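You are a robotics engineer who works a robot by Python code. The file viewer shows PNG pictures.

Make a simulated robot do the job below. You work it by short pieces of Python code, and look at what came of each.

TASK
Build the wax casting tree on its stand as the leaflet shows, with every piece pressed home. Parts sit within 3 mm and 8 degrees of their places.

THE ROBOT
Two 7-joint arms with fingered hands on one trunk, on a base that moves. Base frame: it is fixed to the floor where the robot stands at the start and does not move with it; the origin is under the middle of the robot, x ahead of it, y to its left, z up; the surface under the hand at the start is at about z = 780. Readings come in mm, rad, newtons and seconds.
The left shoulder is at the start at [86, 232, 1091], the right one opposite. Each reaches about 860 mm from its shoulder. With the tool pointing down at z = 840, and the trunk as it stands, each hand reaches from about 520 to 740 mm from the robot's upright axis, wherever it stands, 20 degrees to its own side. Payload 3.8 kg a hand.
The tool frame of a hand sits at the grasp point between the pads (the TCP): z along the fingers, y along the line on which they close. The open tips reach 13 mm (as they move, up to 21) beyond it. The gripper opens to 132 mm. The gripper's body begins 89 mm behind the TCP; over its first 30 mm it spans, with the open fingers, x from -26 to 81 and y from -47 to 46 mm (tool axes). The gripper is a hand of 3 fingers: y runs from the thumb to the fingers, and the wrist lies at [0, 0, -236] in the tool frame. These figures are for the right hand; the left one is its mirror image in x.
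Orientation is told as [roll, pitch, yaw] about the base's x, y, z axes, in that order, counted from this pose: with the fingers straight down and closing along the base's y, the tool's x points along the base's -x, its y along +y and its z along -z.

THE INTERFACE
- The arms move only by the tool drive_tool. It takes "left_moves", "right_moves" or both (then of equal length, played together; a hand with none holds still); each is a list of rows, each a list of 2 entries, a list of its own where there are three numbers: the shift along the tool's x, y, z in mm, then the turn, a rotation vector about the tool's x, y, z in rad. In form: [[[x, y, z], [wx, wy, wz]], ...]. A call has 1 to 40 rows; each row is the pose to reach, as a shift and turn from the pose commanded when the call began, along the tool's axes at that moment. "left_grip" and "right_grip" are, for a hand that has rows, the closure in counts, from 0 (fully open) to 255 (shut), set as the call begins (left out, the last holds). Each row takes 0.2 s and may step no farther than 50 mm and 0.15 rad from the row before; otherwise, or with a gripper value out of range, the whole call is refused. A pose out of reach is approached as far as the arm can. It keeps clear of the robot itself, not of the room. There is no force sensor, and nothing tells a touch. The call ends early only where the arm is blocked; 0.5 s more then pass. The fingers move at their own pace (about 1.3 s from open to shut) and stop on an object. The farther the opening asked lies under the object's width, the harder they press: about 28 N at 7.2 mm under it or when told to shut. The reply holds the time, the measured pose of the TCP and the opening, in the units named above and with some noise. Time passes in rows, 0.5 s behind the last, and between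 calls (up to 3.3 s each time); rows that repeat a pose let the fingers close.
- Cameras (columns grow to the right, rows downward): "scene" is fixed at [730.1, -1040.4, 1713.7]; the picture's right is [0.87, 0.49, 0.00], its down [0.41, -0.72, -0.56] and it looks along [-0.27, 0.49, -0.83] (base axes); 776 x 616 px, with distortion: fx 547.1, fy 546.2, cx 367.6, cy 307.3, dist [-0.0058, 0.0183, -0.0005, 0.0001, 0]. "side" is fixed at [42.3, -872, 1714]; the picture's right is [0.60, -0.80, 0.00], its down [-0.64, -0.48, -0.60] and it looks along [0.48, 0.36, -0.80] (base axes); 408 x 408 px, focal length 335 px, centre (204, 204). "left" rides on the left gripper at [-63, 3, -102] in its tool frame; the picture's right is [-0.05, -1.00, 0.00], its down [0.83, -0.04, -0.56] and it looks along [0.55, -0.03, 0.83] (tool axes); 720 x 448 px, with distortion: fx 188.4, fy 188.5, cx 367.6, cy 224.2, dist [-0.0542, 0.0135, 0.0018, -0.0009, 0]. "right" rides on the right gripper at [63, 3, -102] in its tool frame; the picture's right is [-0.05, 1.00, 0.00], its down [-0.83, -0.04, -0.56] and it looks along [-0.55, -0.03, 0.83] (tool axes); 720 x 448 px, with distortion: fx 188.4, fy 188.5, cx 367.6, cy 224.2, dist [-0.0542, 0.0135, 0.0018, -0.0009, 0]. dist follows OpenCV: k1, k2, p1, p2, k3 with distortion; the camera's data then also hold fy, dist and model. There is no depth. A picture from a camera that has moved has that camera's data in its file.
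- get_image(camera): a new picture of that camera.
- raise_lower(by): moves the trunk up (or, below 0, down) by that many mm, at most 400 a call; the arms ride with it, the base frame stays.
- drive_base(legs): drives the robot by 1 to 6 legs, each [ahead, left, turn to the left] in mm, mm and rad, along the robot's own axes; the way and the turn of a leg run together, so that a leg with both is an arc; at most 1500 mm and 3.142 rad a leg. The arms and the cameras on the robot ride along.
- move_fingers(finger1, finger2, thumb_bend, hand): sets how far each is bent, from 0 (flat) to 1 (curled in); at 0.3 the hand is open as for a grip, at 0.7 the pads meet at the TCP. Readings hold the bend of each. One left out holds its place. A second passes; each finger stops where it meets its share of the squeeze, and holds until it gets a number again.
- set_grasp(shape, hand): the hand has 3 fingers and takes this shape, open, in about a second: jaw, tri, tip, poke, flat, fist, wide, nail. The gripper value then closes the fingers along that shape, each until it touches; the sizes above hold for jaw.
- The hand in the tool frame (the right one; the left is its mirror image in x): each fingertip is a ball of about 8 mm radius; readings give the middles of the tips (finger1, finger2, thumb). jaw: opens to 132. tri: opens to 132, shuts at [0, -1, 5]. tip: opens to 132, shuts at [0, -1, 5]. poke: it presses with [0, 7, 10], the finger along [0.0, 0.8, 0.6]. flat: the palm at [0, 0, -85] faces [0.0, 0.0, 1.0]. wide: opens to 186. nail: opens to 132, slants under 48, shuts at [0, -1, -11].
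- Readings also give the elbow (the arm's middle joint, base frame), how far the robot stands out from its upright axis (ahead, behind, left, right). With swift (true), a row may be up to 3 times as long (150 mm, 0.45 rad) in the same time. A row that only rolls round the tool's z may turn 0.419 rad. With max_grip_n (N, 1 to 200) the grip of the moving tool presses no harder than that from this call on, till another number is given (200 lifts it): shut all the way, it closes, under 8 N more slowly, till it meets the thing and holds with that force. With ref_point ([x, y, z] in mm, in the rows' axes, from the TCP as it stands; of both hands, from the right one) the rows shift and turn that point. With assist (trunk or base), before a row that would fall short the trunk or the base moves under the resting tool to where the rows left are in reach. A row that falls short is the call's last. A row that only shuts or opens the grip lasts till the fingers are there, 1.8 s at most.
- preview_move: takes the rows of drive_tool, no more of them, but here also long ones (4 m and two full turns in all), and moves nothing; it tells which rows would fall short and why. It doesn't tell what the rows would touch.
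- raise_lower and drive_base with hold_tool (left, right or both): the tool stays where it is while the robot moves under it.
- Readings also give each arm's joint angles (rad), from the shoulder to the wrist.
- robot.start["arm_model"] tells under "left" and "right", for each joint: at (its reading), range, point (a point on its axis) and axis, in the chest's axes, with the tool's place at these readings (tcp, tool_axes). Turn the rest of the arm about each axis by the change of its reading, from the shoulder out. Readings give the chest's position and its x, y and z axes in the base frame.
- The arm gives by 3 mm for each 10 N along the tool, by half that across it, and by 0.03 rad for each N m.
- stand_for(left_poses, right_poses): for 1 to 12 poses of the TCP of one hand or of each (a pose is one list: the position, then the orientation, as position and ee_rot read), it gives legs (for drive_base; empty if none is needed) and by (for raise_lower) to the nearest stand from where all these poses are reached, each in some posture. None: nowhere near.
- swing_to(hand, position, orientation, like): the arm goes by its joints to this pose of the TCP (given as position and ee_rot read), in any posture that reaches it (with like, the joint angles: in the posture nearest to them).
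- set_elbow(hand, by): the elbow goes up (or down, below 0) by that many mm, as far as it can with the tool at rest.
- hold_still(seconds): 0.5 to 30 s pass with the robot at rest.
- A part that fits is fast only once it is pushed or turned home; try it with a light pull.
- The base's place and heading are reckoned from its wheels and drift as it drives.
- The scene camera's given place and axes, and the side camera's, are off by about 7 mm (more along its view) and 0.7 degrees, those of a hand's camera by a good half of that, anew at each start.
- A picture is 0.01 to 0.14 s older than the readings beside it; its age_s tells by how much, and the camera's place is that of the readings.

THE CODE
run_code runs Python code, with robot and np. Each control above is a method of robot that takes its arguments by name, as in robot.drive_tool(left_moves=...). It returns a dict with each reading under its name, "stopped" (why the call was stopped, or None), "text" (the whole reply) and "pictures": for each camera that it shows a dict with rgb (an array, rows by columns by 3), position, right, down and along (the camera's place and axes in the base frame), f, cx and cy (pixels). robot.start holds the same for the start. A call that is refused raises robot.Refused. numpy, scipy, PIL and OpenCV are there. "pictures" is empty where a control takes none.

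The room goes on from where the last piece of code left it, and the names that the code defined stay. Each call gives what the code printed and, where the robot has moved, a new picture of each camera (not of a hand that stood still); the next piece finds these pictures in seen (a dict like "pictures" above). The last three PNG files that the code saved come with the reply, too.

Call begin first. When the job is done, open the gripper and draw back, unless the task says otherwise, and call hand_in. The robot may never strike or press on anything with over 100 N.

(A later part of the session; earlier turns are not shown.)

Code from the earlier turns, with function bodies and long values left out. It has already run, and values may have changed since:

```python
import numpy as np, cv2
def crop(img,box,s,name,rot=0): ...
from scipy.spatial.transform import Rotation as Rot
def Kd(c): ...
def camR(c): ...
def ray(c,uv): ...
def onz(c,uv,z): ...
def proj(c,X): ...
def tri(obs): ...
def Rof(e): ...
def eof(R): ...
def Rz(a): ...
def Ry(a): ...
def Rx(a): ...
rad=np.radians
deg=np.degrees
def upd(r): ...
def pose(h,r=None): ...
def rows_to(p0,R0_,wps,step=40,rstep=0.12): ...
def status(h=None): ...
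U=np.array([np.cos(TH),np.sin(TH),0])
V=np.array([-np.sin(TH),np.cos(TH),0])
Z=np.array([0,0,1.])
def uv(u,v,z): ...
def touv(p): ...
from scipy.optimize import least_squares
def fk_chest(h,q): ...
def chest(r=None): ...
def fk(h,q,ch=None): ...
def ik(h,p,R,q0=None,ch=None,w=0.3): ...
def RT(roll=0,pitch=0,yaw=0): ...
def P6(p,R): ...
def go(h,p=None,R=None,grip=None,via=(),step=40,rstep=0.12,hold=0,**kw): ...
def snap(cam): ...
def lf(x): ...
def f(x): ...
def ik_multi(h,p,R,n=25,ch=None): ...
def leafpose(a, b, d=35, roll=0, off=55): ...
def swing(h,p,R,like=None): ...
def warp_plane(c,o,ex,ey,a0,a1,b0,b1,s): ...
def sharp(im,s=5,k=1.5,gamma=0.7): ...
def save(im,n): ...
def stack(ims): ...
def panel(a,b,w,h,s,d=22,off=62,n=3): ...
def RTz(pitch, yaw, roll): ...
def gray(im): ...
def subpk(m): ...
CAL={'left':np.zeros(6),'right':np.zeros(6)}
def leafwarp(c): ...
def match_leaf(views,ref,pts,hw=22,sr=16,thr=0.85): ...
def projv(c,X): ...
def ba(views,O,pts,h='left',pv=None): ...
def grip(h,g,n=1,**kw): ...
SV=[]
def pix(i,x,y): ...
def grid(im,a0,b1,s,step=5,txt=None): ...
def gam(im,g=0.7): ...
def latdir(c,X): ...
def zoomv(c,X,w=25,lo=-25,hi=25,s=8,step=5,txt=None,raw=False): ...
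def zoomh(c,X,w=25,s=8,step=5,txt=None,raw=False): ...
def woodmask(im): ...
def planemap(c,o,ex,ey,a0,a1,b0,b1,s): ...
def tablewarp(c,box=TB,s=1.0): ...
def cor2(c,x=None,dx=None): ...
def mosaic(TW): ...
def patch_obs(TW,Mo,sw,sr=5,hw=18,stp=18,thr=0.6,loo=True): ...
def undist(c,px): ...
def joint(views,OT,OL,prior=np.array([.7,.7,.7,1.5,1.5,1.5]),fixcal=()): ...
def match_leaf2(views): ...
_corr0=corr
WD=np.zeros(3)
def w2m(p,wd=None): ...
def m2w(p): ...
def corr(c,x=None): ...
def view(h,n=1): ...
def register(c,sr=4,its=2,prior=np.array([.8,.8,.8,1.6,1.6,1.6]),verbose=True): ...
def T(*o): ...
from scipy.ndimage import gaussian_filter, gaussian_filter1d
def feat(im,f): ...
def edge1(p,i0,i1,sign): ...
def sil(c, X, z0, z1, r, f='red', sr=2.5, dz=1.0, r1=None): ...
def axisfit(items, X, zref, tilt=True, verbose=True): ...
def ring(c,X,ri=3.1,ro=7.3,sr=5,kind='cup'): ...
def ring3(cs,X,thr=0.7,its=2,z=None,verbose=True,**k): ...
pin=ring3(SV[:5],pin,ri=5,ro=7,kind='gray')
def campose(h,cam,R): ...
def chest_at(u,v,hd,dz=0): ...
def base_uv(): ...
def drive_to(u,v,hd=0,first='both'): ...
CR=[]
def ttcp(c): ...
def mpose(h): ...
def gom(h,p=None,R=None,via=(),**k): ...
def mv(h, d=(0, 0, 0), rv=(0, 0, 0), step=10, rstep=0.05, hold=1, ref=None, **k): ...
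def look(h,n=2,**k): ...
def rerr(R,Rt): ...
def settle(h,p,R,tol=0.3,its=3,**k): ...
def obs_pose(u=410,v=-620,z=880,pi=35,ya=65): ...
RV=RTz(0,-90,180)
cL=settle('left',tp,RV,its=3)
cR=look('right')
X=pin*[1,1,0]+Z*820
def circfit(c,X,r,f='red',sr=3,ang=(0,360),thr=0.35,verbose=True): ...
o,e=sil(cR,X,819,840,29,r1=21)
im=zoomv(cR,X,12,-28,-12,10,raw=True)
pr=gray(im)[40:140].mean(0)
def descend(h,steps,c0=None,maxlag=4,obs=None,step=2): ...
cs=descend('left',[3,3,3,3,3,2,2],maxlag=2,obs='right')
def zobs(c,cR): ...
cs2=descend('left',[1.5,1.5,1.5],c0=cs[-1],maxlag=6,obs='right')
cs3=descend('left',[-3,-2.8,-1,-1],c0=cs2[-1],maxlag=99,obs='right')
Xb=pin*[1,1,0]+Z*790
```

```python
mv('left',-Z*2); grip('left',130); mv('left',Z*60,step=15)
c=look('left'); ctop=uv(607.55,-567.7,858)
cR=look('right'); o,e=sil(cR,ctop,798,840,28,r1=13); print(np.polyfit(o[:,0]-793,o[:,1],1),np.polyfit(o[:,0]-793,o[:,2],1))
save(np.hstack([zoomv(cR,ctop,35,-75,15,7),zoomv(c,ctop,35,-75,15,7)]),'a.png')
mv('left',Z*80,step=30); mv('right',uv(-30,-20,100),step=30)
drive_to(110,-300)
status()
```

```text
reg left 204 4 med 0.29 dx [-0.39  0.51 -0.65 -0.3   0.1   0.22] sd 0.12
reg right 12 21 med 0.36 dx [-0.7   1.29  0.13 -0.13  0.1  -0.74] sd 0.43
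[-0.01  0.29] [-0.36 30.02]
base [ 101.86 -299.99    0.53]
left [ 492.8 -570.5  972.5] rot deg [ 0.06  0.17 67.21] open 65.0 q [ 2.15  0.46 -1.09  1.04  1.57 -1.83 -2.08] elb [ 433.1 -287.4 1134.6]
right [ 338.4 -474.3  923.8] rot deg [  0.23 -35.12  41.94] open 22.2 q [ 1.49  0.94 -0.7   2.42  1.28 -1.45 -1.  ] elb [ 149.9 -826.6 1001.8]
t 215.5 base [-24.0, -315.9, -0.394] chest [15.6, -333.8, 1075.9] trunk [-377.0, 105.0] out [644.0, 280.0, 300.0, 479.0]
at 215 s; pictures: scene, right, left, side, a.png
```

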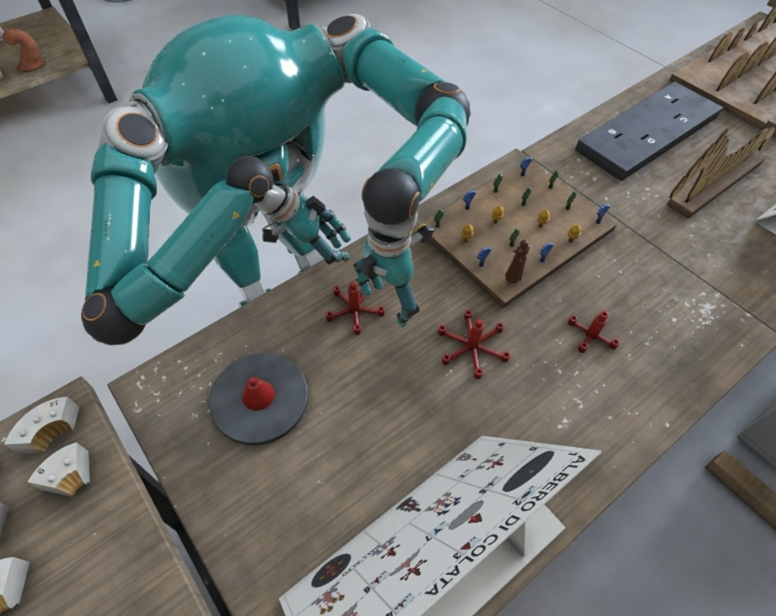

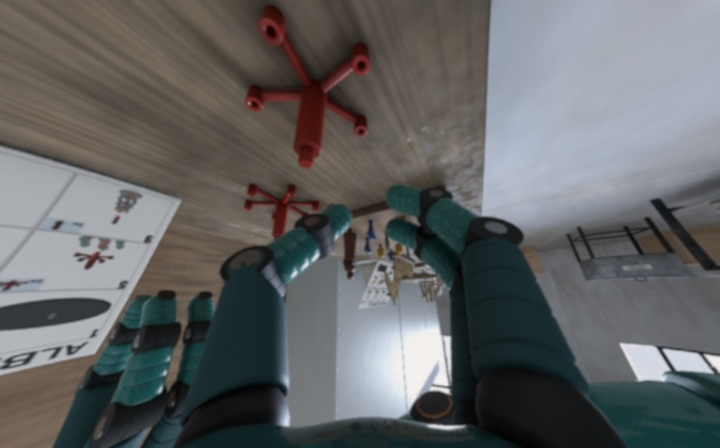

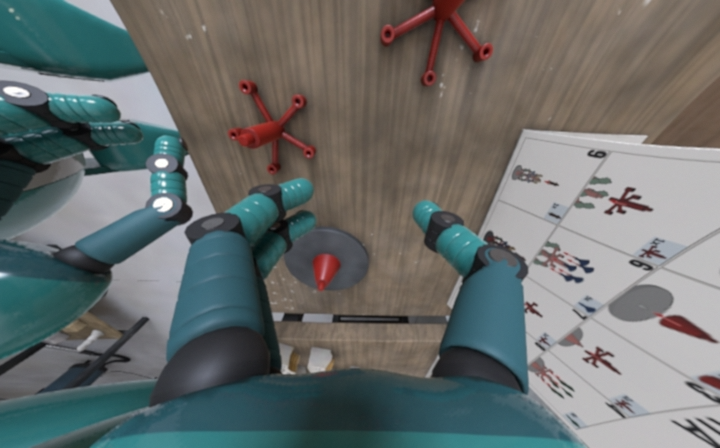

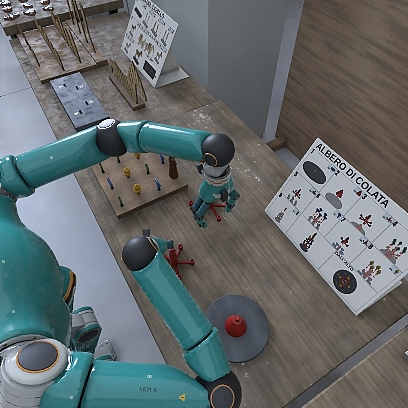

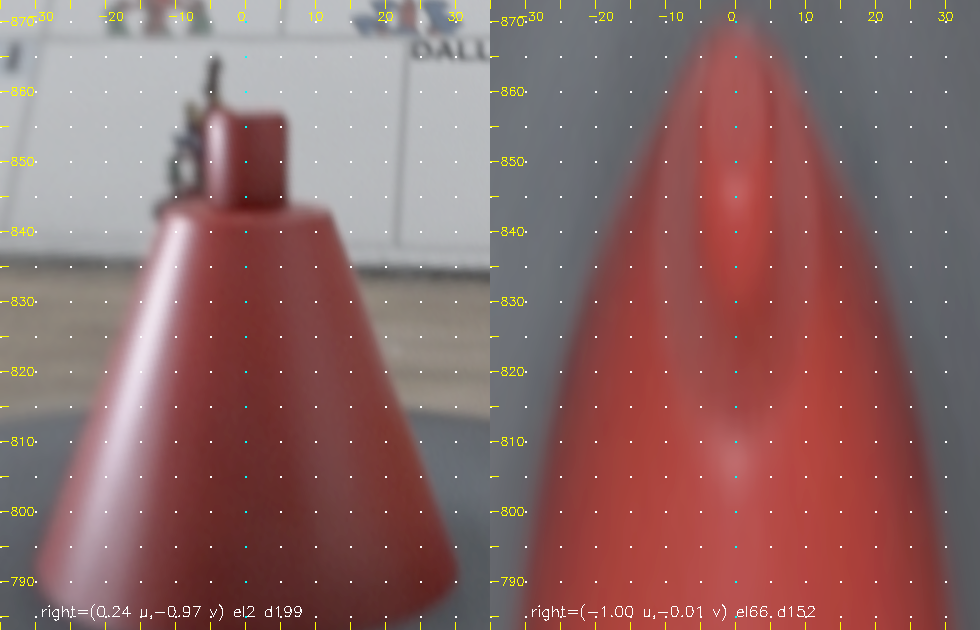

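```python
def relocate(h='left',sr=10):
    global WD
    c=view(h,2); register(c,sr=sr,its=3,prior=np.array([6,6,6,8,8,8.]),verbose=False)
    a=corr(c); b=corr(c,CAL[h]); d=a['position']-b['position']; w=Rot.from_matrix(camR(a)@camR(b).T).as_rotvec()
    print('relocate: shift',touv(d),'rot mrad',touv(w)*1000,'sd %.2f'%np.linalg.norm(c.get('sd',np.ones(3)*9)[:3]))
    if 'sd' in c and np.linalg.norm(c['sd'][:3])<1:
        raw=_corr0(c,CAL[h])['position']; WD=WD.copy(); WD[2]+=0.5*w[2]; e=a['position']-w2m(raw); WD[:2]+=e[:2]; print(' WD',WD*[1,1,1000])
    c['T']=ttcp(c); return c
def rel_base(u,v,z):
    bu,bv,hd=base_uv(); return uv(bu,bv,0)+Rz(rad(hd))@uv(u,v,z)
def park_right(z=1000):
    gom('right',rel_base(390,-170,z),RTz(30,55,0))
park_right(); status('right')
gom('left',uv(760,-240,930),RTz(5,-90,180),hold=2); c1=relocate()
gom('left',uv(790,-200,930),RTz(20,-30,180),hold=2); c2=look('left')
gom('left',uv(700,-170,930),RTz(10,10,180),hold=2); c3=look('left')
S6=[c1,c2,c3]
save(np.hstack([zoomh(c,uv(766,-168,799.7),90,2.6,step=10) for c in S6]),'a.png')
```

```text
right [ 270.  -623.   998.4] rot deg [  0.46 -30.02  31.91] open 22.2 q [ 1.26  1.5  -0.17  2.43  1.84 -1.44 -1.22] elb [ -13.6 -891.3 1087.8]
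t 216.9 base [-23.8, -315.6, -0.394] chest [18.1, -333.6, 1075.9] trunk [-377.0, 105.0] out [644.0, 280.0, 300.0, 597.0]
relocate: shift [1.46 0.76 1.17] rot mrad [ 0.98 -0.55 -2.19] sd 0.15
 WD [ 1.47  0.38 -1.09]
reg left 194 43 med 0.37 dx [ 0.    0.59  0.26  0.25 -0.11  2.65] sd 0.18
reg left 187 43 med 0.31 dx [-1.36  0.52  0.8   1.36 -2.5   2.8 ] sd 0.19
at 222 s; pictures: scene, right, left, side, a.png
```

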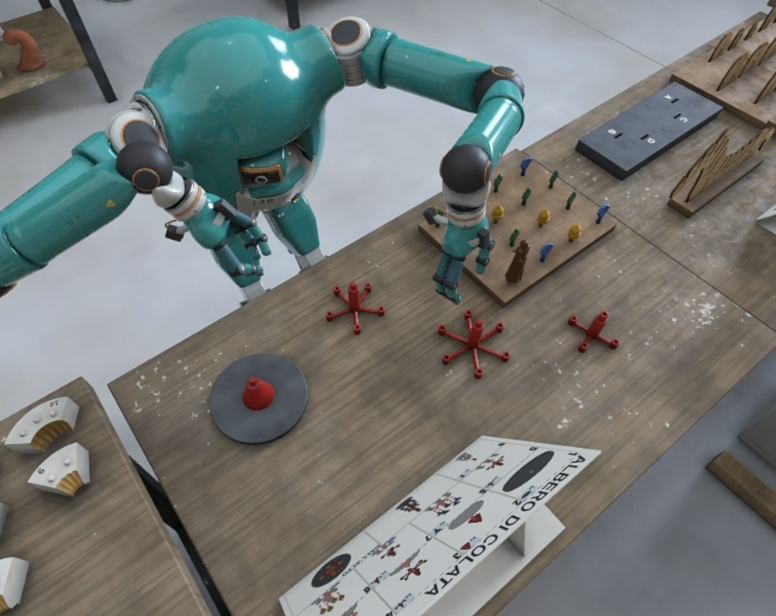

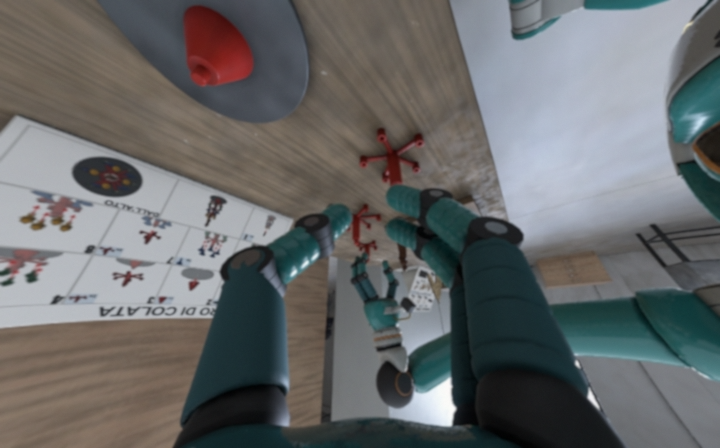

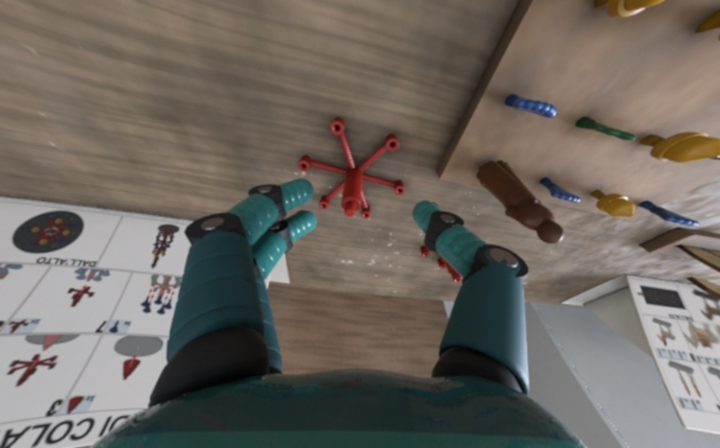

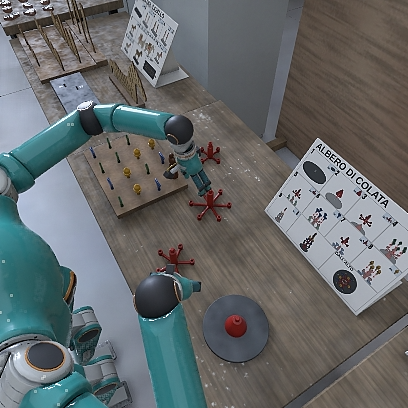

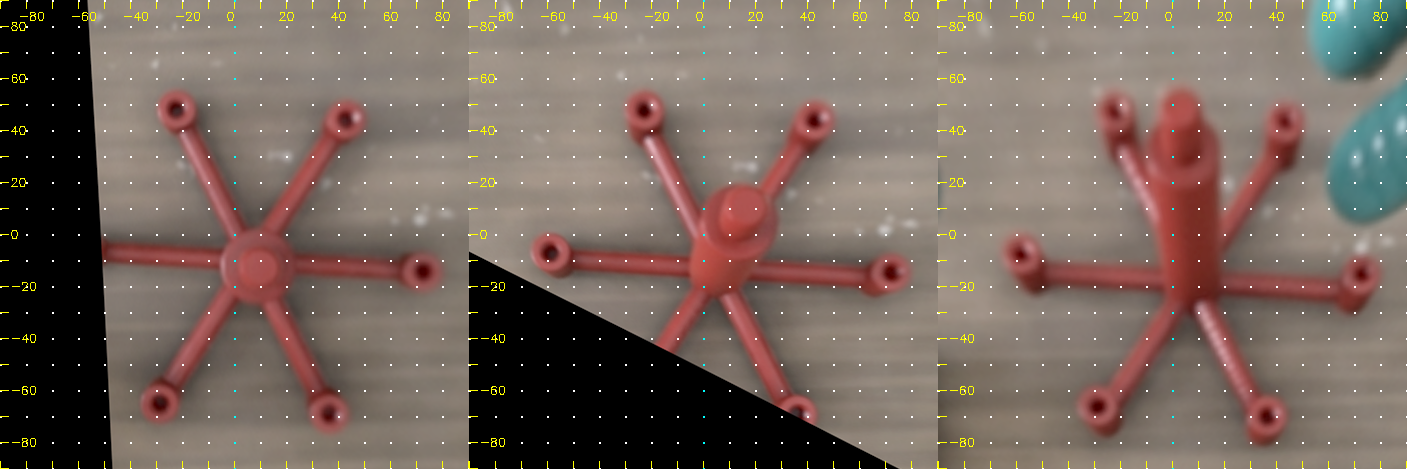

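```python
PH0=rad(1.2)
def dirv(ph): return -V*np.cos(ph)+U*np.sin(ph)
def cups_of(x,n):
    # x: u,v,z,yaw,tilt_u,tilt_v,radius
    C=uv(*x[:3]); Rt=Rot.from_rotvec(np.cross(Z,U*x[4]+V*x[5])).as_matrix()
    return np.array([C+Rt@(x[6]*dirv(x[3]+2*np.pi*k/n)) for k in range(n)]),C,Rt[:,2]
def spider_fit(cs,x0,n,free=(0,1,2,3,4,5,6),thr=0.8,sr=4,its=2,verbose=True,skip=()):
    x=np.array(x0,float); free=list(free); cs=[corr(c) for c in cs]
    for it in range(its):
        Cp=cups_of(x,n)[0]; ob=[]
        for i,c in enumerate(cs):
            for k in range(n):
                if (i,k) in skip: continue
                px=projv(c,Cp[k][None])[0]
                if not(8<px[0]<712 and 8<px[1]<440): continue
                Y,q=ring(c,Cp[k],sr=sr if it==0 else 2.5)
                if q>thr: ob.append((i,k,projv(c,Y[None])[0],q))
        if len(ob)*2<len(free): print('too few cups',len(ob)); return x
        def f(y):
            xx=x.copy();xx[free]=y;Cp=cups_of(xx,n)[0]
            return np.concatenate([projv(cs[i],Cp[k][None])[0]-p for i,k,p,q in ob])
        s_=least_squares(f,x[free],loss='soft_l1',f_scale=0.2,x_scale=np.array([1,1,1,.02,.02,.02,1])[free]); x[free]=s_.x
    if verbose: print('spider',x[:3],'yaw %.2f tilt'%deg(x[3]),deg(x[4:6]),'R %.2f'%x[6],'obs',[(i,k) for i,k,_,_ in ob],'res %.2f max %.2f'%(np.median(np.abs(s_.fun)),np.abs(s_.fun).max()))
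    return x
x6=spider_fit(S6,[755,-175,798.7,rad(-3),0,0,65.5],6)
x5=spider_fit([SV[5],SV[6]],[549.3,-309.5,799.7,rad(-81),0,0,55],5)
C6=uv(*x6[:3]); save(np.hstack([zoomv(S6[2],C6+Z*30,30,-50,60,6),zoomv(SV[5],uv(*x5[:3])+Z*30,30,-50,60,6),zoomv(CR[6],uv(*x5[:3])+Z*30,30,-50,60,6),zoomv(cR,uv(*x5[:3])+Z*30,30,-50,60,6)]),'a.png')
```

```text
spider [ 755.42 -174.87  798.09] yaw -3.23 tilt [-0.14 -0.1 ] R 65.96 obs [(0, 0), (0, 1), (0, 2), (0, 4), (0, 5), (1, 0), (1, 1), (1, 2), (1, 3), (2, 0), (2, 1), (2, 2), (2, 3), (2, 4), (2, 5)] res 0.12 max 0.58
spider [ 549.08 -311.09  799.74] yaw -83.36 tilt [-0.03  0.61] R 54.34 obs [(0, 0), (0, 1), (0, 2), (1, 0), (1, 1), (1, 2), (1, 3), (1, 4)] res 0.12 max 0.27
at 222 s; pictures: a.png
```

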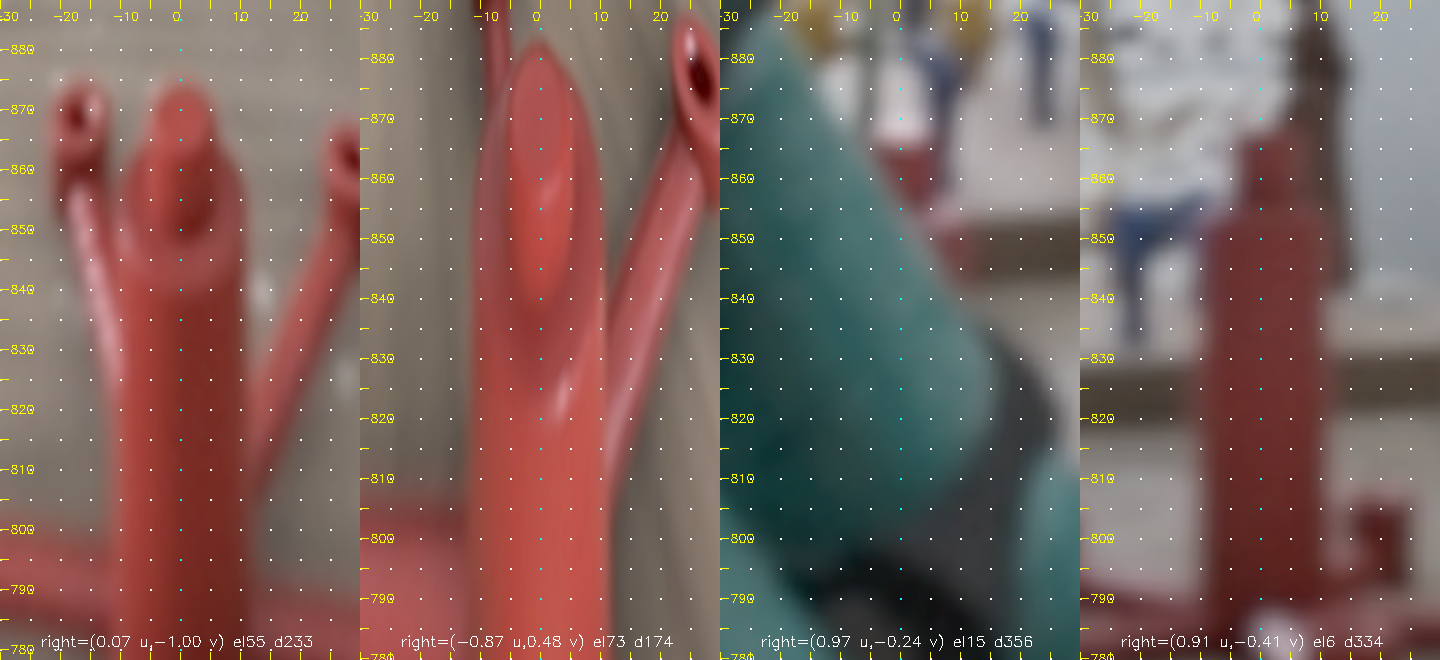

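```python
grip('left',165)
tp=C6*[1,1,0]+U*2.6+Z*846
gom('left',tp+Z*60,RV,hold=2); c=settle('left',tp+Z*55,RV,its=2)
xx=spider_fit([c],x6,6,free=(0,1,3))
if np.linalg.norm(xx[:2]-x6[:2])<1.5 and not np.array_equal(xx,x6):
    mv('left',-Z*55,step=15); c=settle('left',tp,RV,its=3); xa=spider_fit([c],x6,6,free=(0,1,3))
    if np.linalg.norm(xa[:2]-x6[:2])<1.5 and not np.array_equal(xa,x6):
        r=grip('left',255,max_grip_n=20); r=upd(robot.hold_still(seconds=0.5)); print(r['left_opening'],r['left_fingertips'])
        c=look('left'); xb=spider_fit([c],x6,6,free=(0,1,2,3,4,5))
        mv('left',Z*15,step=5); c=look('left'); print(touv(c['T'][0])); xb=spider_fit([c],xb+[0,0,15,0,0,0,0],6,free=(0,1,2,3,4,5))
```

```text
settle left err [ 0.27  0.32 -6.46] deg [ 0.06 -0.21 -0.16] sd 0.14
 settle left err [-0.09 -0.6   0.7 ] deg [-0.32  0.01  0.27] sd 0.14
spider [ 755.52 -174.84  798.09] yaw -3.27 tilt [-0.14 -0.1 ] R 65.96 obs [(0, 0), (0, 2), (0, 3), (0, 4)] res 0.07 max 0.33
 settle left err [-2.29 -0.06 -1.51] deg [-0.35  0.01  0.27] sd 0.10
 settle left err [0.24 0.38 0.83] deg [ 0.34  0.14 -0.23] sd 0.10
 settle left err [ 0.42 -0.   -0.33] deg [ 0.06 -0.28 -0.26] sd 0.10
spider [ 755.59 -174.87  798.09] yaw -3.21 tilt [-0.14 -0.1 ] R 65.96 obs [(0, 0), (0, 2), (0, 3), (0, 4)] res 0.17 max 0.26
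14.6 [[-11.7, 12.2, 5.6], [12.3, 14.2, 4.9], [-0.2, -15.5, 2.9]]
reg left 186 5 med 0.31 dx [ 0.26  0.57  0.47  1.98 -0.13  2.42] sd 0.10
spider [ 757.03 -175.71  798.62] yaw -4.68 tilt [0.01 0.4 ] R 65.96 obs [(0, 0), (0, 2), (0, 3), (0, 4)] res 0.04 max 0.12
reg left 182 6 med 0.33 dx [-0.31 -0.75 -0.08  0.61  1.55  1.15] sd 0.11
[ 757.59 -175.08  860.79]
spider [ 757.64 -175.84  813.23] yaw -4.95 tilt [-0.8   0.48] R 65.96 obs [(0, 0), (0, 2), (0, 3), (0, 4)] res 0.05 max 0.17
at 234 s; pictures: scene, left, side
```

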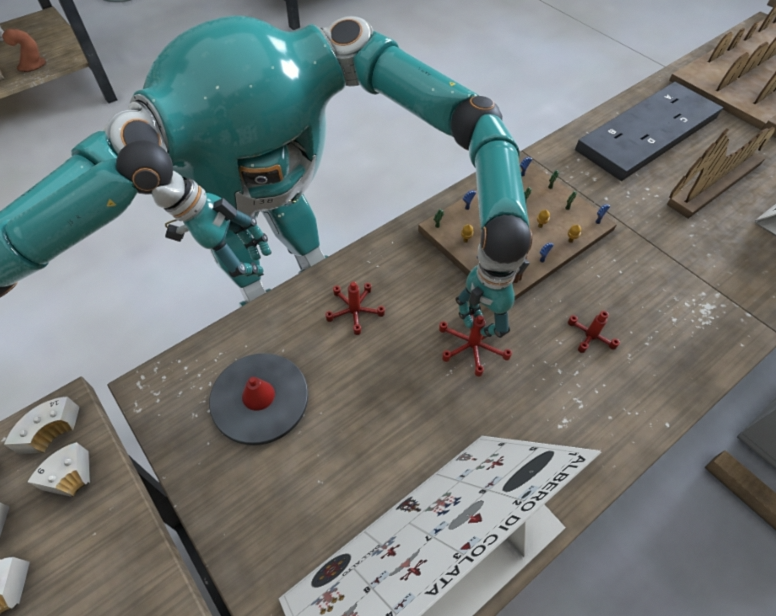

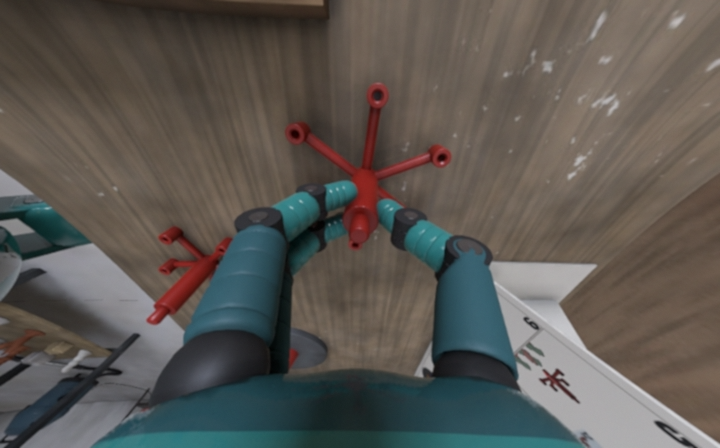

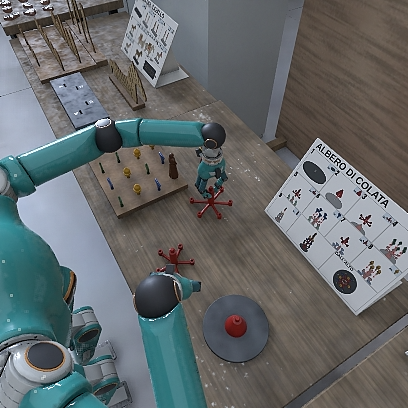

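```python
def sp_rel(x,T):
    p,R=T; Rs=Rot.from_rotvec(np.cross(Z,U*x[4]+V*x[5])).as_matrix()@Rz(x[3]); return R.T@(uv(*x[:3])-p),R.T@Rs,x[6]
def sp_abs(rel,T):
    p,R=T; C=p+R@rel[0]; Rs=R@rel[1]; z=Rs[:,2]; t=touv(z); Rt=Rot.from_rotvec(np.cross(Z,U*t[0]+V*t[1])).as_matrix()
    return np.r_[touv(C),Rot.from_matrix(Rt.T@Rs).as_rotvec()[2],t[0],t[1],rel[2]]
def tcp_for(rel,C,yaw):
    R=Rz(yaw)@rel[1].T; return C-R@rel[0],R
rel=sp_rel(xb,c['T'])
mv('left',Z*100,step=20)
drive_to(40,-540)
AX=uv(607.55,-567.7,0)
tp,R=tcp_for(rel,AX+Z*(843+17.1+13.5+25),PH0); print(touv(tp))
gom('left',tp+Z*10,R,step=20,hold=2); relocate()
p,Ro=obs_pose(u=400,z=880); gom('right',p,Ro,via=[(p+Z*70,Ro)],hold=2)
cL=settle('left',tp,R,its=2); cR=look('right')
xb=spider_fit([cL],sp_abs(rel,cL['T']),6,free=(0,1,2,3,4,5))
X=AX+Z*870
save(zoomv(cR,X,85,-50,70,7),'a.png')
```

```text
base [  39.36 -533.53    0.52]
[ 608.12 -567.28  946.16]
relocate: shift [-1.98 -0.58  0.31] rot mrad [ 2.29 -0.84 -2.9 ] sd 0.14
 WD [-0.42  0.57 -2.55]
 settle left err [ -0.31   0.85 -10.29] deg [-0.2   0.01  0.18] sd 0.17
 settle left err [-0.31 -0.49  0.13] deg [-0.23  0.01  0.15] sd 0.14
reg right 19 29 med 0.31 dx [-3.34  0.61  1.68  1.19 -0.45  0.16] sd 0.36
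spider [ 608.18 -567.52  898.48] yaw 0.73 tilt [-0.64  0.13] R 65.96 obs [(0, 0), (0, 2), (0, 3), (0, 4)] res 0.05 max 0.12
at 244 s; pictures: scene, right, left, side, a.png
```

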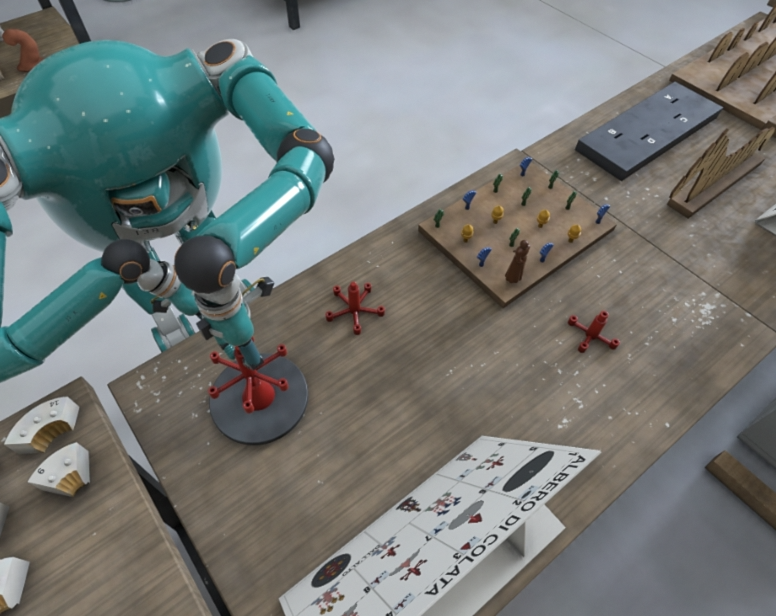

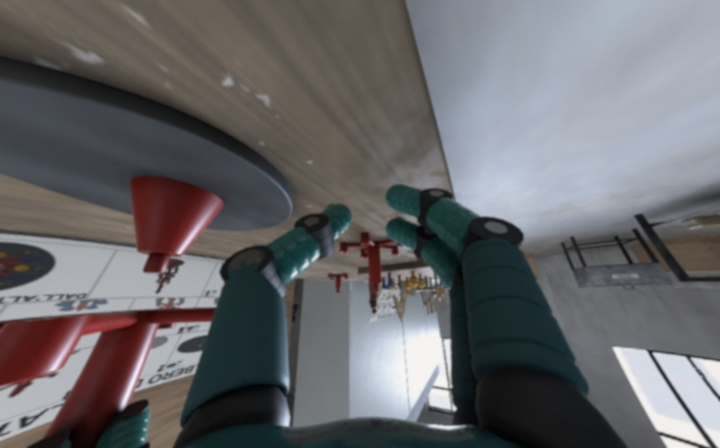

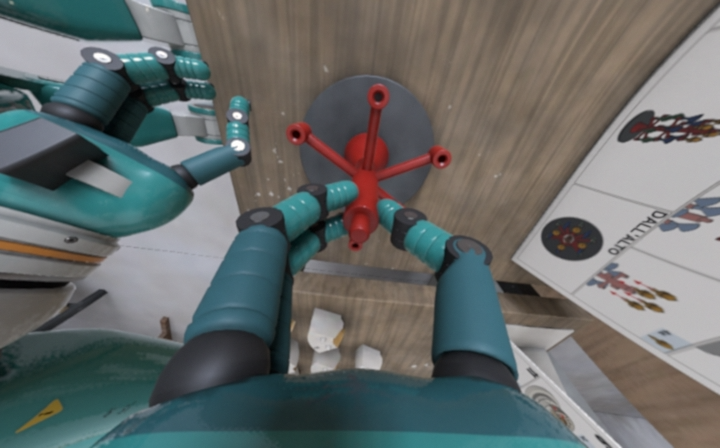

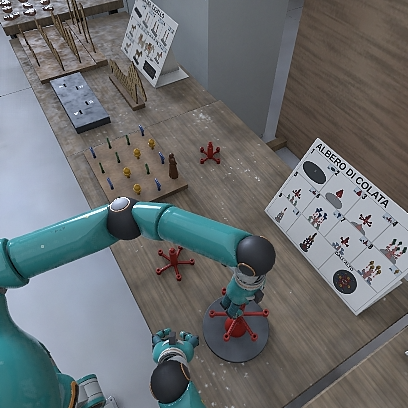

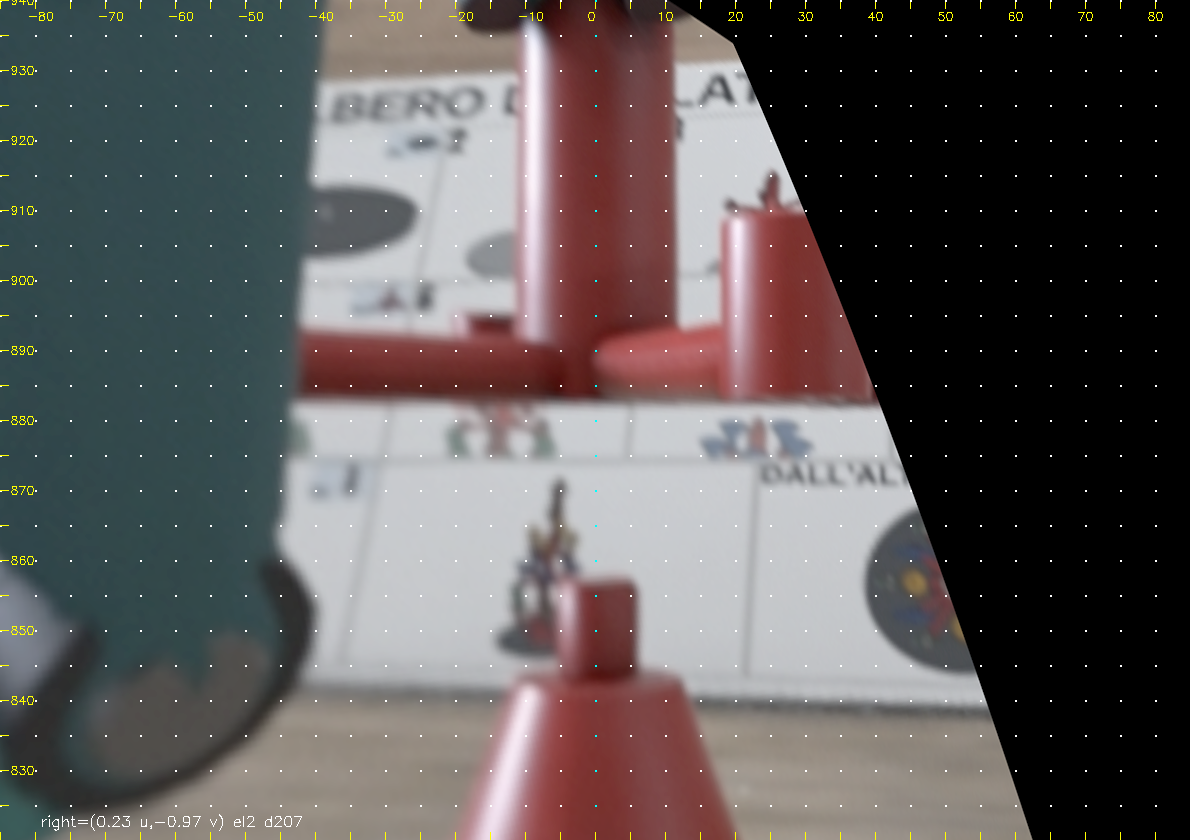

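```python
def sp_correct(x,T,Ct,yaw,**k):
    rel=sp_rel(x,T); tp,R=tcp_for(rel,Ct,yaw); er=Rot.from_matrix(R@T[1].T).as_rotvec()
    print(' move',touv(tp-T[0]),deg(touv(er))); mv('left',tp-T[0],er,hold=2,**k); return rel
def same(cR,n=1):
    c=dict(cR); c['rgb']=view(cR['h'],n)['rgb']; return c
rel=sp_correct(xb,cL['T'],AX+Z*(857+17.1+4),PH0,step=5)
cL=look('left'); xb=spider_fit([cL],sp_abs(rel,cL['T']),6,free=(0,1,2,3,4,5)); cR=look('right')
def lat(c,X,z0,z1,r,f='red',**k):
    o,e=sil(c,X,z0,z1,r,f,**k)
    if len(o)<2: print('  lat: none'); return np.nan,e
    pf=np.polyfit(o[:,0]-z0,o[:,1],1)
    print('  lat z%.0f-%.0f e=(%.2f,%.2f) n%d med %.2f at z0 %.2f slope %.1f sd %.2f r %.2f g%.0f'%(z0,z1,e@U,e@V,len(o),np.median(o[:,1]),pf[1],deg(pf[0]),np.std(o[:,1]-np.polyval(pf,o[:,0]-z0)),np.median(o[:,2]),np.median(o[:,3])))
    return np.median(o[:,1]),e
lat(cR,X,815,838,22,r1=13.5,f='dark');lat(cR,X,815,838,22,r1=13.5); lat(cR,X,884,910,11); lat(cR,X,884,910,11,f='dark')
save(zoomv(cR,X,40,-40,50,7),'a.png')
```

```text
move [ -0.11  -0.28 -20.38] [0.12 0.64 0.47]
reg left 190 14 med 0.23 dx [ 0.63 -0.95  0.26  0.92 -0.7   1.36] sd 0.14
spider [ 606.26 -567.94  877.72] yaw 1.23 tilt [0.05 0.23] R 65.96 obs [(0, 0), (0, 2), (0, 3), (0, 4)] res 0.06 max 0.11
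reg right 19 15 med 0.34 dx [-3.28  0.61  1.61  1.39 -0.77  0.17] sd 0.37
  lat z815-838 e=(0.23,-0.97) n14 med -0.91 at z0 -0.99 slope 0.2 sd 0.19 r 18.91 g1
  lat z815-838 e=(0.23,-0.97) n24 med 0.02 at z0 0.24 slope -0.9 sd 0.05 r 18.08 g12
  lat z884-910 e=(0.23,-0.97) n27 med -0.06 at z0 -0.08 slope 0.1 sd 0.06 r 11.51 g22
  lat z884-910 e=(0.23,-0.97) n17 med 0.12 at z0 -0.33 slope 1.5 sd 0.32 r 11.46 g38
at 246 s; pictures: scene, left, side, a.png
```

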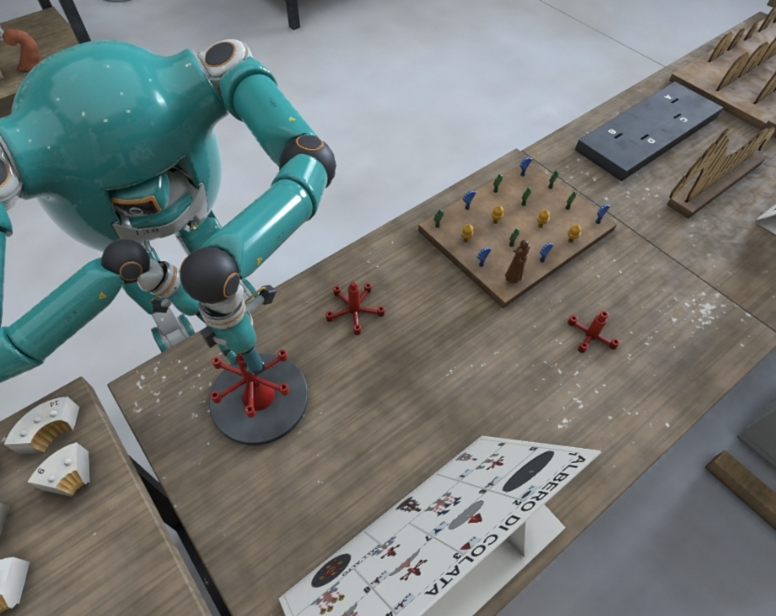

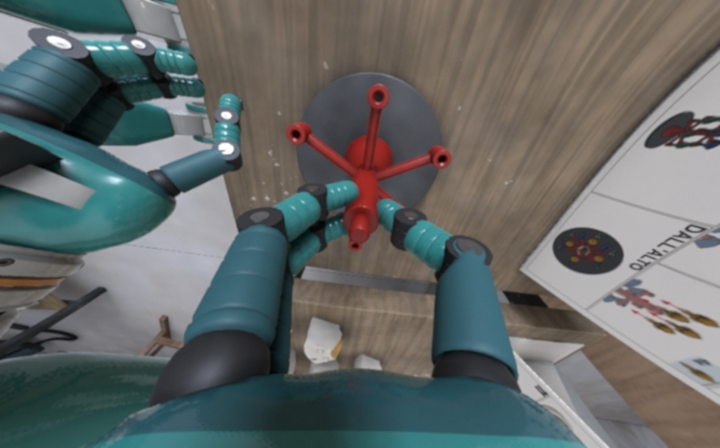

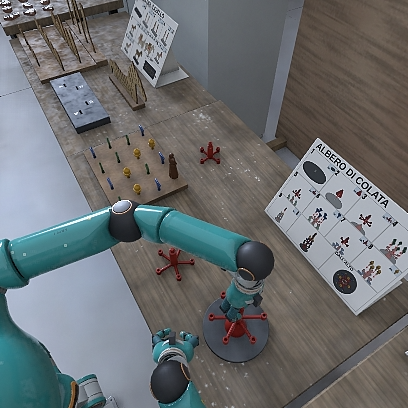

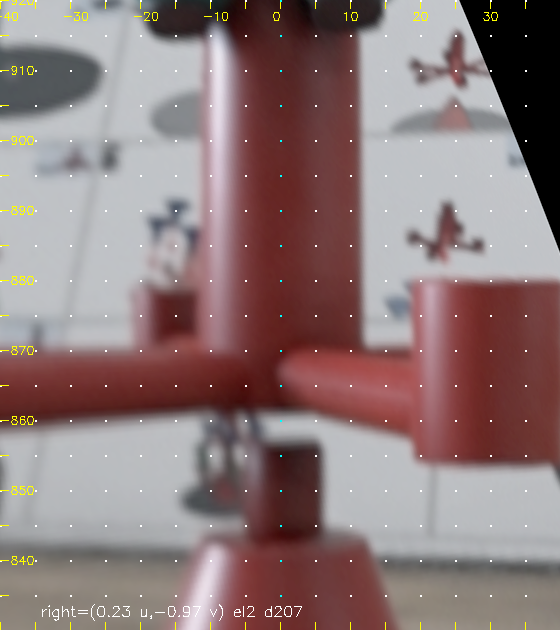

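```python
for i in range(3):
    e=AX-uv(*xb[:3]); e[2]=-1
    if np.linalg.norm(e[:2])<0.35: break
    mv('left',e,hold=2); cL=look('left'); xb=spider_fit([cL],sp_abs(rel,cL['T']),6,free=(0,1,2,3,4,5))
cs=descend('left',[3,3,3,3,2,2,2],c0=cL,maxlag=2,obs='right')
def zobs(c,cR): k=dict(cR);k['rgb']=c['obs']['rgb'];return k
xb=spider_fit([cs[-1]],sp_abs(rel,cs[-1]['T']),6,free=(0,1,2,3,4,5))
save(np.hstack([zoomv(zobs(c,cR),X,30,-45,25,6) for c in cs[-4:]]),'a.png')
```

```text
reg left 191 14 med 0.21 dx [ 1.73 -0.14  0.12  0.07  0.03  2.85] sd 0.14
spider [ 607.79 -568.71  877.37] yaw 1.23 tilt [-0.03  0.22] R 65.96 obs [(0, 0), (0, 2), (0, 3), (0, 4)] res 0.03 max 0.09
reg left 191 14 med 0.25 dx [0.69 0.15 0.31 1.6  0.57 2.8 ] sd 0.14
spider [ 607.2  -567.49  876.27] yaw 1.30 tilt [0.96 0.89] R 65.96 obs [(0, 0), (0, 2), (0, 3), (0, 4)] res 0.04 max 0.13
reg left 192 14 med 0.27 dx [ 1.64 -0.23  0.91  1.31  1.86  3.  ] sd 0.14
spider [ 607.19 -567.4   875.02] yaw 1.29 tilt [1.06 0.9 ] R 65.96 obs [(0, 0), (0, 2), (0, 3), (0, 4)] res 0.03 max 0.07
cmd 3.0 moved [ 0.06 -0.06 -3.02] z 919.5 lag -0.0 rot [0.01 0.   0.  ] open 13.9 tips z [5.6 3.6 3.8]
cmd 6.0 moved [ 0.2  -0.03 -5.63] z 916.9 lag 0.4 rot [-0.    0.01  0.01] open 13.8 tips z [5.6 3.6 3.8]
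cmd 9.0 moved [ 0.26 -0.07 -8.39] z 914.1 lag 0.6 rot [ 0.01 -0.01  0.01] open 13.8 tips z [5.6 3.6 3.8]
cmd 12.0 moved [  0.35  -0.05 -10.88] z 911.7 lag 1.1 rot [0.02 0.01 0.01] open 13.8 tips z [5.6 3.6 3.8]
cmd 14.0 moved [  0.38  -0.05 -13.32] z 909.2 lag 0.7 rot [0.02 0.01 0.01] open 13.8 tips z [5.6 3.6 3.8]
cmd 16.0 moved [  0.83  -0.34 -14.82] z 907.7 lag 1.2 rot [ 0.01  0.02 -0.02] open 13.8 tips z [5.6 3.6 3.8]
cmd 18.0 moved [  0.9   -0.05 -15.12] z 907.4 lag 2.9 rot [-0.05 -0.06 -0.01] open 13.8 tips z [5.6 3.6 3.8]
spider [ 607.88 -567.59  860.2 ] yaw 1.28 tilt [1.15 1.06] R 65.96 obs [(0, 0), (0, 2), (0, 3), (0, 4)] res 0.03 max 0.08
at 252 s; pictures: scene, left, side, a.png
```

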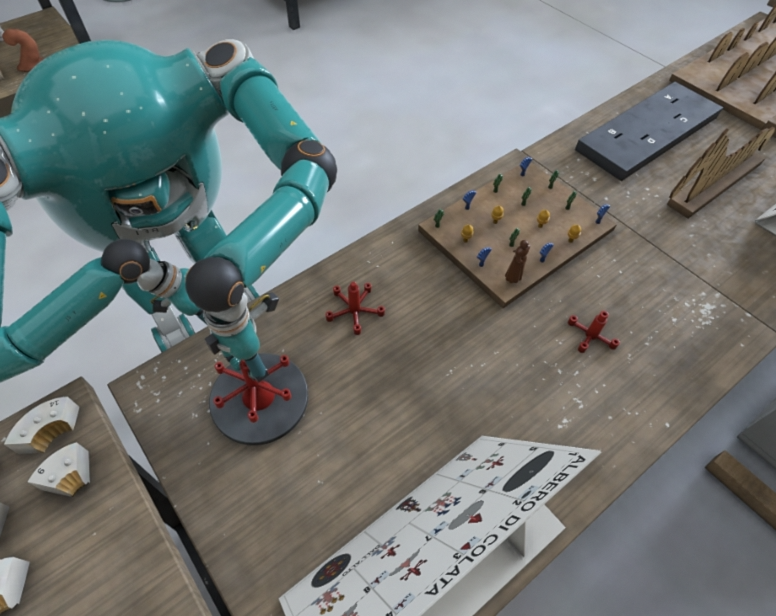

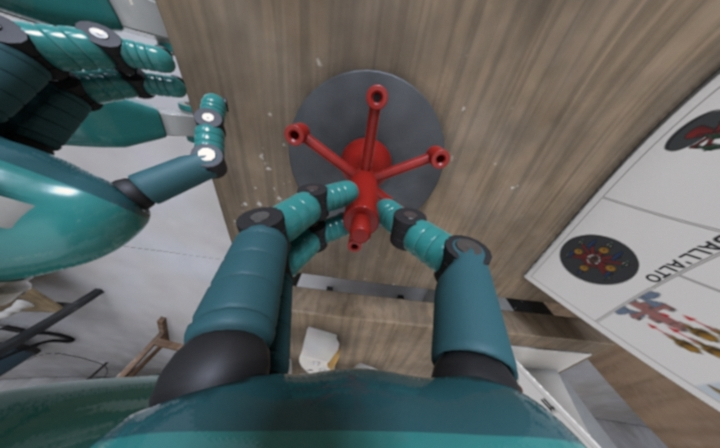

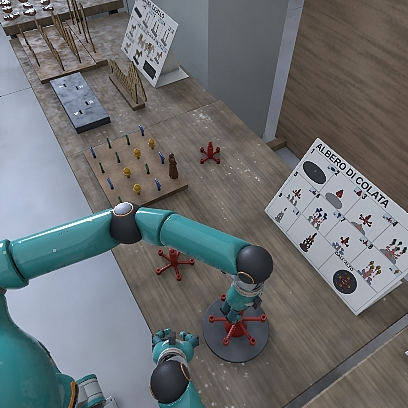

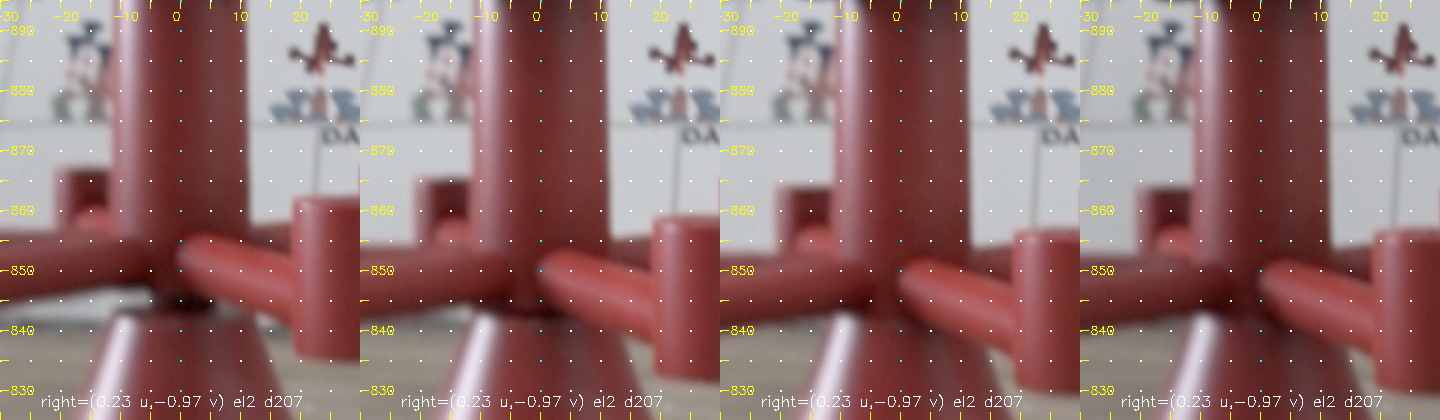

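```python
cs2=descend('left',[1.5,1.5],c0=cs[-1],maxlag=6)
xb=spider_fit([cs2[-1]],xb,6,free=(0,1,2,3,4,5))
cs3=descend('left',[-3,-2.5,-1,-1],c0=cs2[-1],maxlag=99)
xb=spider_fit([cs3[-1]],xb,6,free=(0,1,2,3,4,5))
```

```text
cmd 1.5 moved [-0.61 -0.52 -0.18] z 907.2 lag 1.3 rot [-0.06 -0.02 -0.02] open 13.8 tips z [5.6 3.6 3.8]
cmd 3.0 moved [-0.85 -0.64 -0.35] z 907.1 lag 2.7 rot [-0.09 -0.12  0.  ] open 13.8 tips z [5.6 3.6 3.8]
spider [ 607.6  -567.93  860.1 ] yaw 1.22 tilt [0.38 0.37] R 65.96 obs [(0, 0), (0, 2), (0, 3), (0, 4)] res 0.04 max 0.12
cmd -3.0 moved [0.02 0.02 0.3 ] z 907.4 lag -2.7 rot [0.07 0.1  0.01] open 13.8 tips z [5.6 3.6 3.8]
cmd -5.5 moved [ 0.22 -0.02  0.6 ] z 907.7 lag -4.9 rot [ 0.2   0.24 -0.01] open 13.2 tips z [5.6 3.6 3.8]
cmd -6.5 moved [0.14 0.06 0.72] z 907.8 lag -5.8 rot [ 0.2   0.21 -0.02] open 13.2 tips z [5.6 3.6 3.8]
cmd -7.5 moved [0.13 0.16 0.85] z 907.9 lag -6.7 rot [ 0.2   0.24 -0.01] open 13.2 tips z [5.6 3.6 3.8]
spider [ 607.56 -567.88  860.01] yaw 1.23 tilt [0.17 0.46] R 65.96 obs [(0, 0), (0, 2), (0, 3), (0, 4)] res 0.03 max 0.10
at 256 s; pictures: scene, side
```

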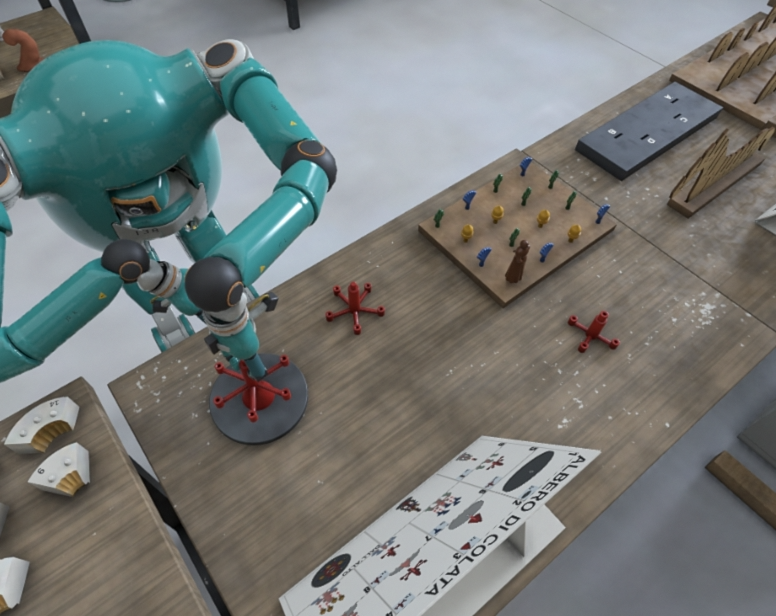

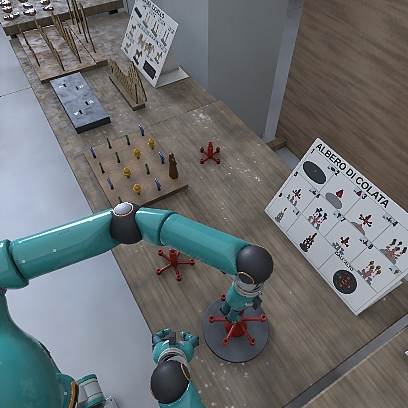

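```python
mv('left',-Z*1.7); grip('left',160); mv('left',Z*55,step=15)
gom('left',uv(607,-620,975),RTz(0,-90,180),hold=2); c1=look('left')
gom('left',uv(660,-590,975),RTz(10,-30,180),hold=2); c2=look('left')
gom('left',uv(610,-540,965),RTz(25,-90,180),hold=2); c3=look('left')
T1=spider_fit([c1,c2,c3],xb,6)
axisfit([sil(c,AX+Z*890,875,905,11) for c in (c3,look('right'))],AX,890)
mv('left',Z*20); mv('right',Z*60,step=30); park_right()
drive_to(40,-100); drive_to(100,60)
status()
```

```text
reg left 213 14 med 0.27 dx [ 1.02 -0.21 -0.01  1.52  1.04  1.53] sd 0.16
reg left 309 64 med 0.26 dx [ 0.42  0.89 -0.36  0.34 -0.71  1.15] sd 0.12
reg left 142 20 med 0.25 dx [ 0.39 -0.28  1.   -0.9  -0.44  2.13] sd 0.19
spider [ 607.5  -567.71  860.74] yaw 1.29 tilt [-0.13  0.49] R 65.69 obs [(0, 0), (0, 1), (0, 2), (0, 3), (0, 4), (0, 5), (1, 0), (1, 1), (1, 2), (1, 3), (1, 5), (2, 1), (2, 2), (2, 3), (2, 4), (2, 5)] res 0.11 max 0.64
reg right 18 28 med 0.33 dx [-3.32  0.6   1.7   1.19 -0.85  0.09] sd 0.38
  e=(-1.00,0.02) n31 mean 0.11 off 0.11 slope 0.0deg sd 0.04 r 10.95 g32
  e=(0.23,-0.97) n28 mean 0.19 off 0.19 slope -0.2deg sd 0.05 r 11.24 g24
axis [ 607.44 -567.93  890.  ] tilt deg [-0.01  0.25] res 0.03
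base [  42.76 -101.7     0.84]
base [100.94  61.19   0.78]
left [ 637.4 -210.7  985.7] rot deg [-0.34 24.98 67.61] open 49.9 q [ 1.92  0.75 -0.87  1.38  1.7  -1.58 -2.06] elb [ 605.1  152.  1089.5]
right [ 408.7 -289.5 1002. ] rot deg [  0.11 -29.85  32.37] open 22.2 q [ 1.3   1.52 -0.2   2.43  1.85 -1.43 -1.21] elb [ 125.3 -561.3 1094.2]
t 274.8 base [115.7, 15.4, -0.387] chest [153.8, -1.0, 1074.5] trunk [-375.0, 106.0] out [639.0, 280.0, 390.0, 596.0]
at 275 s; pictures: scene, right, left, side
```

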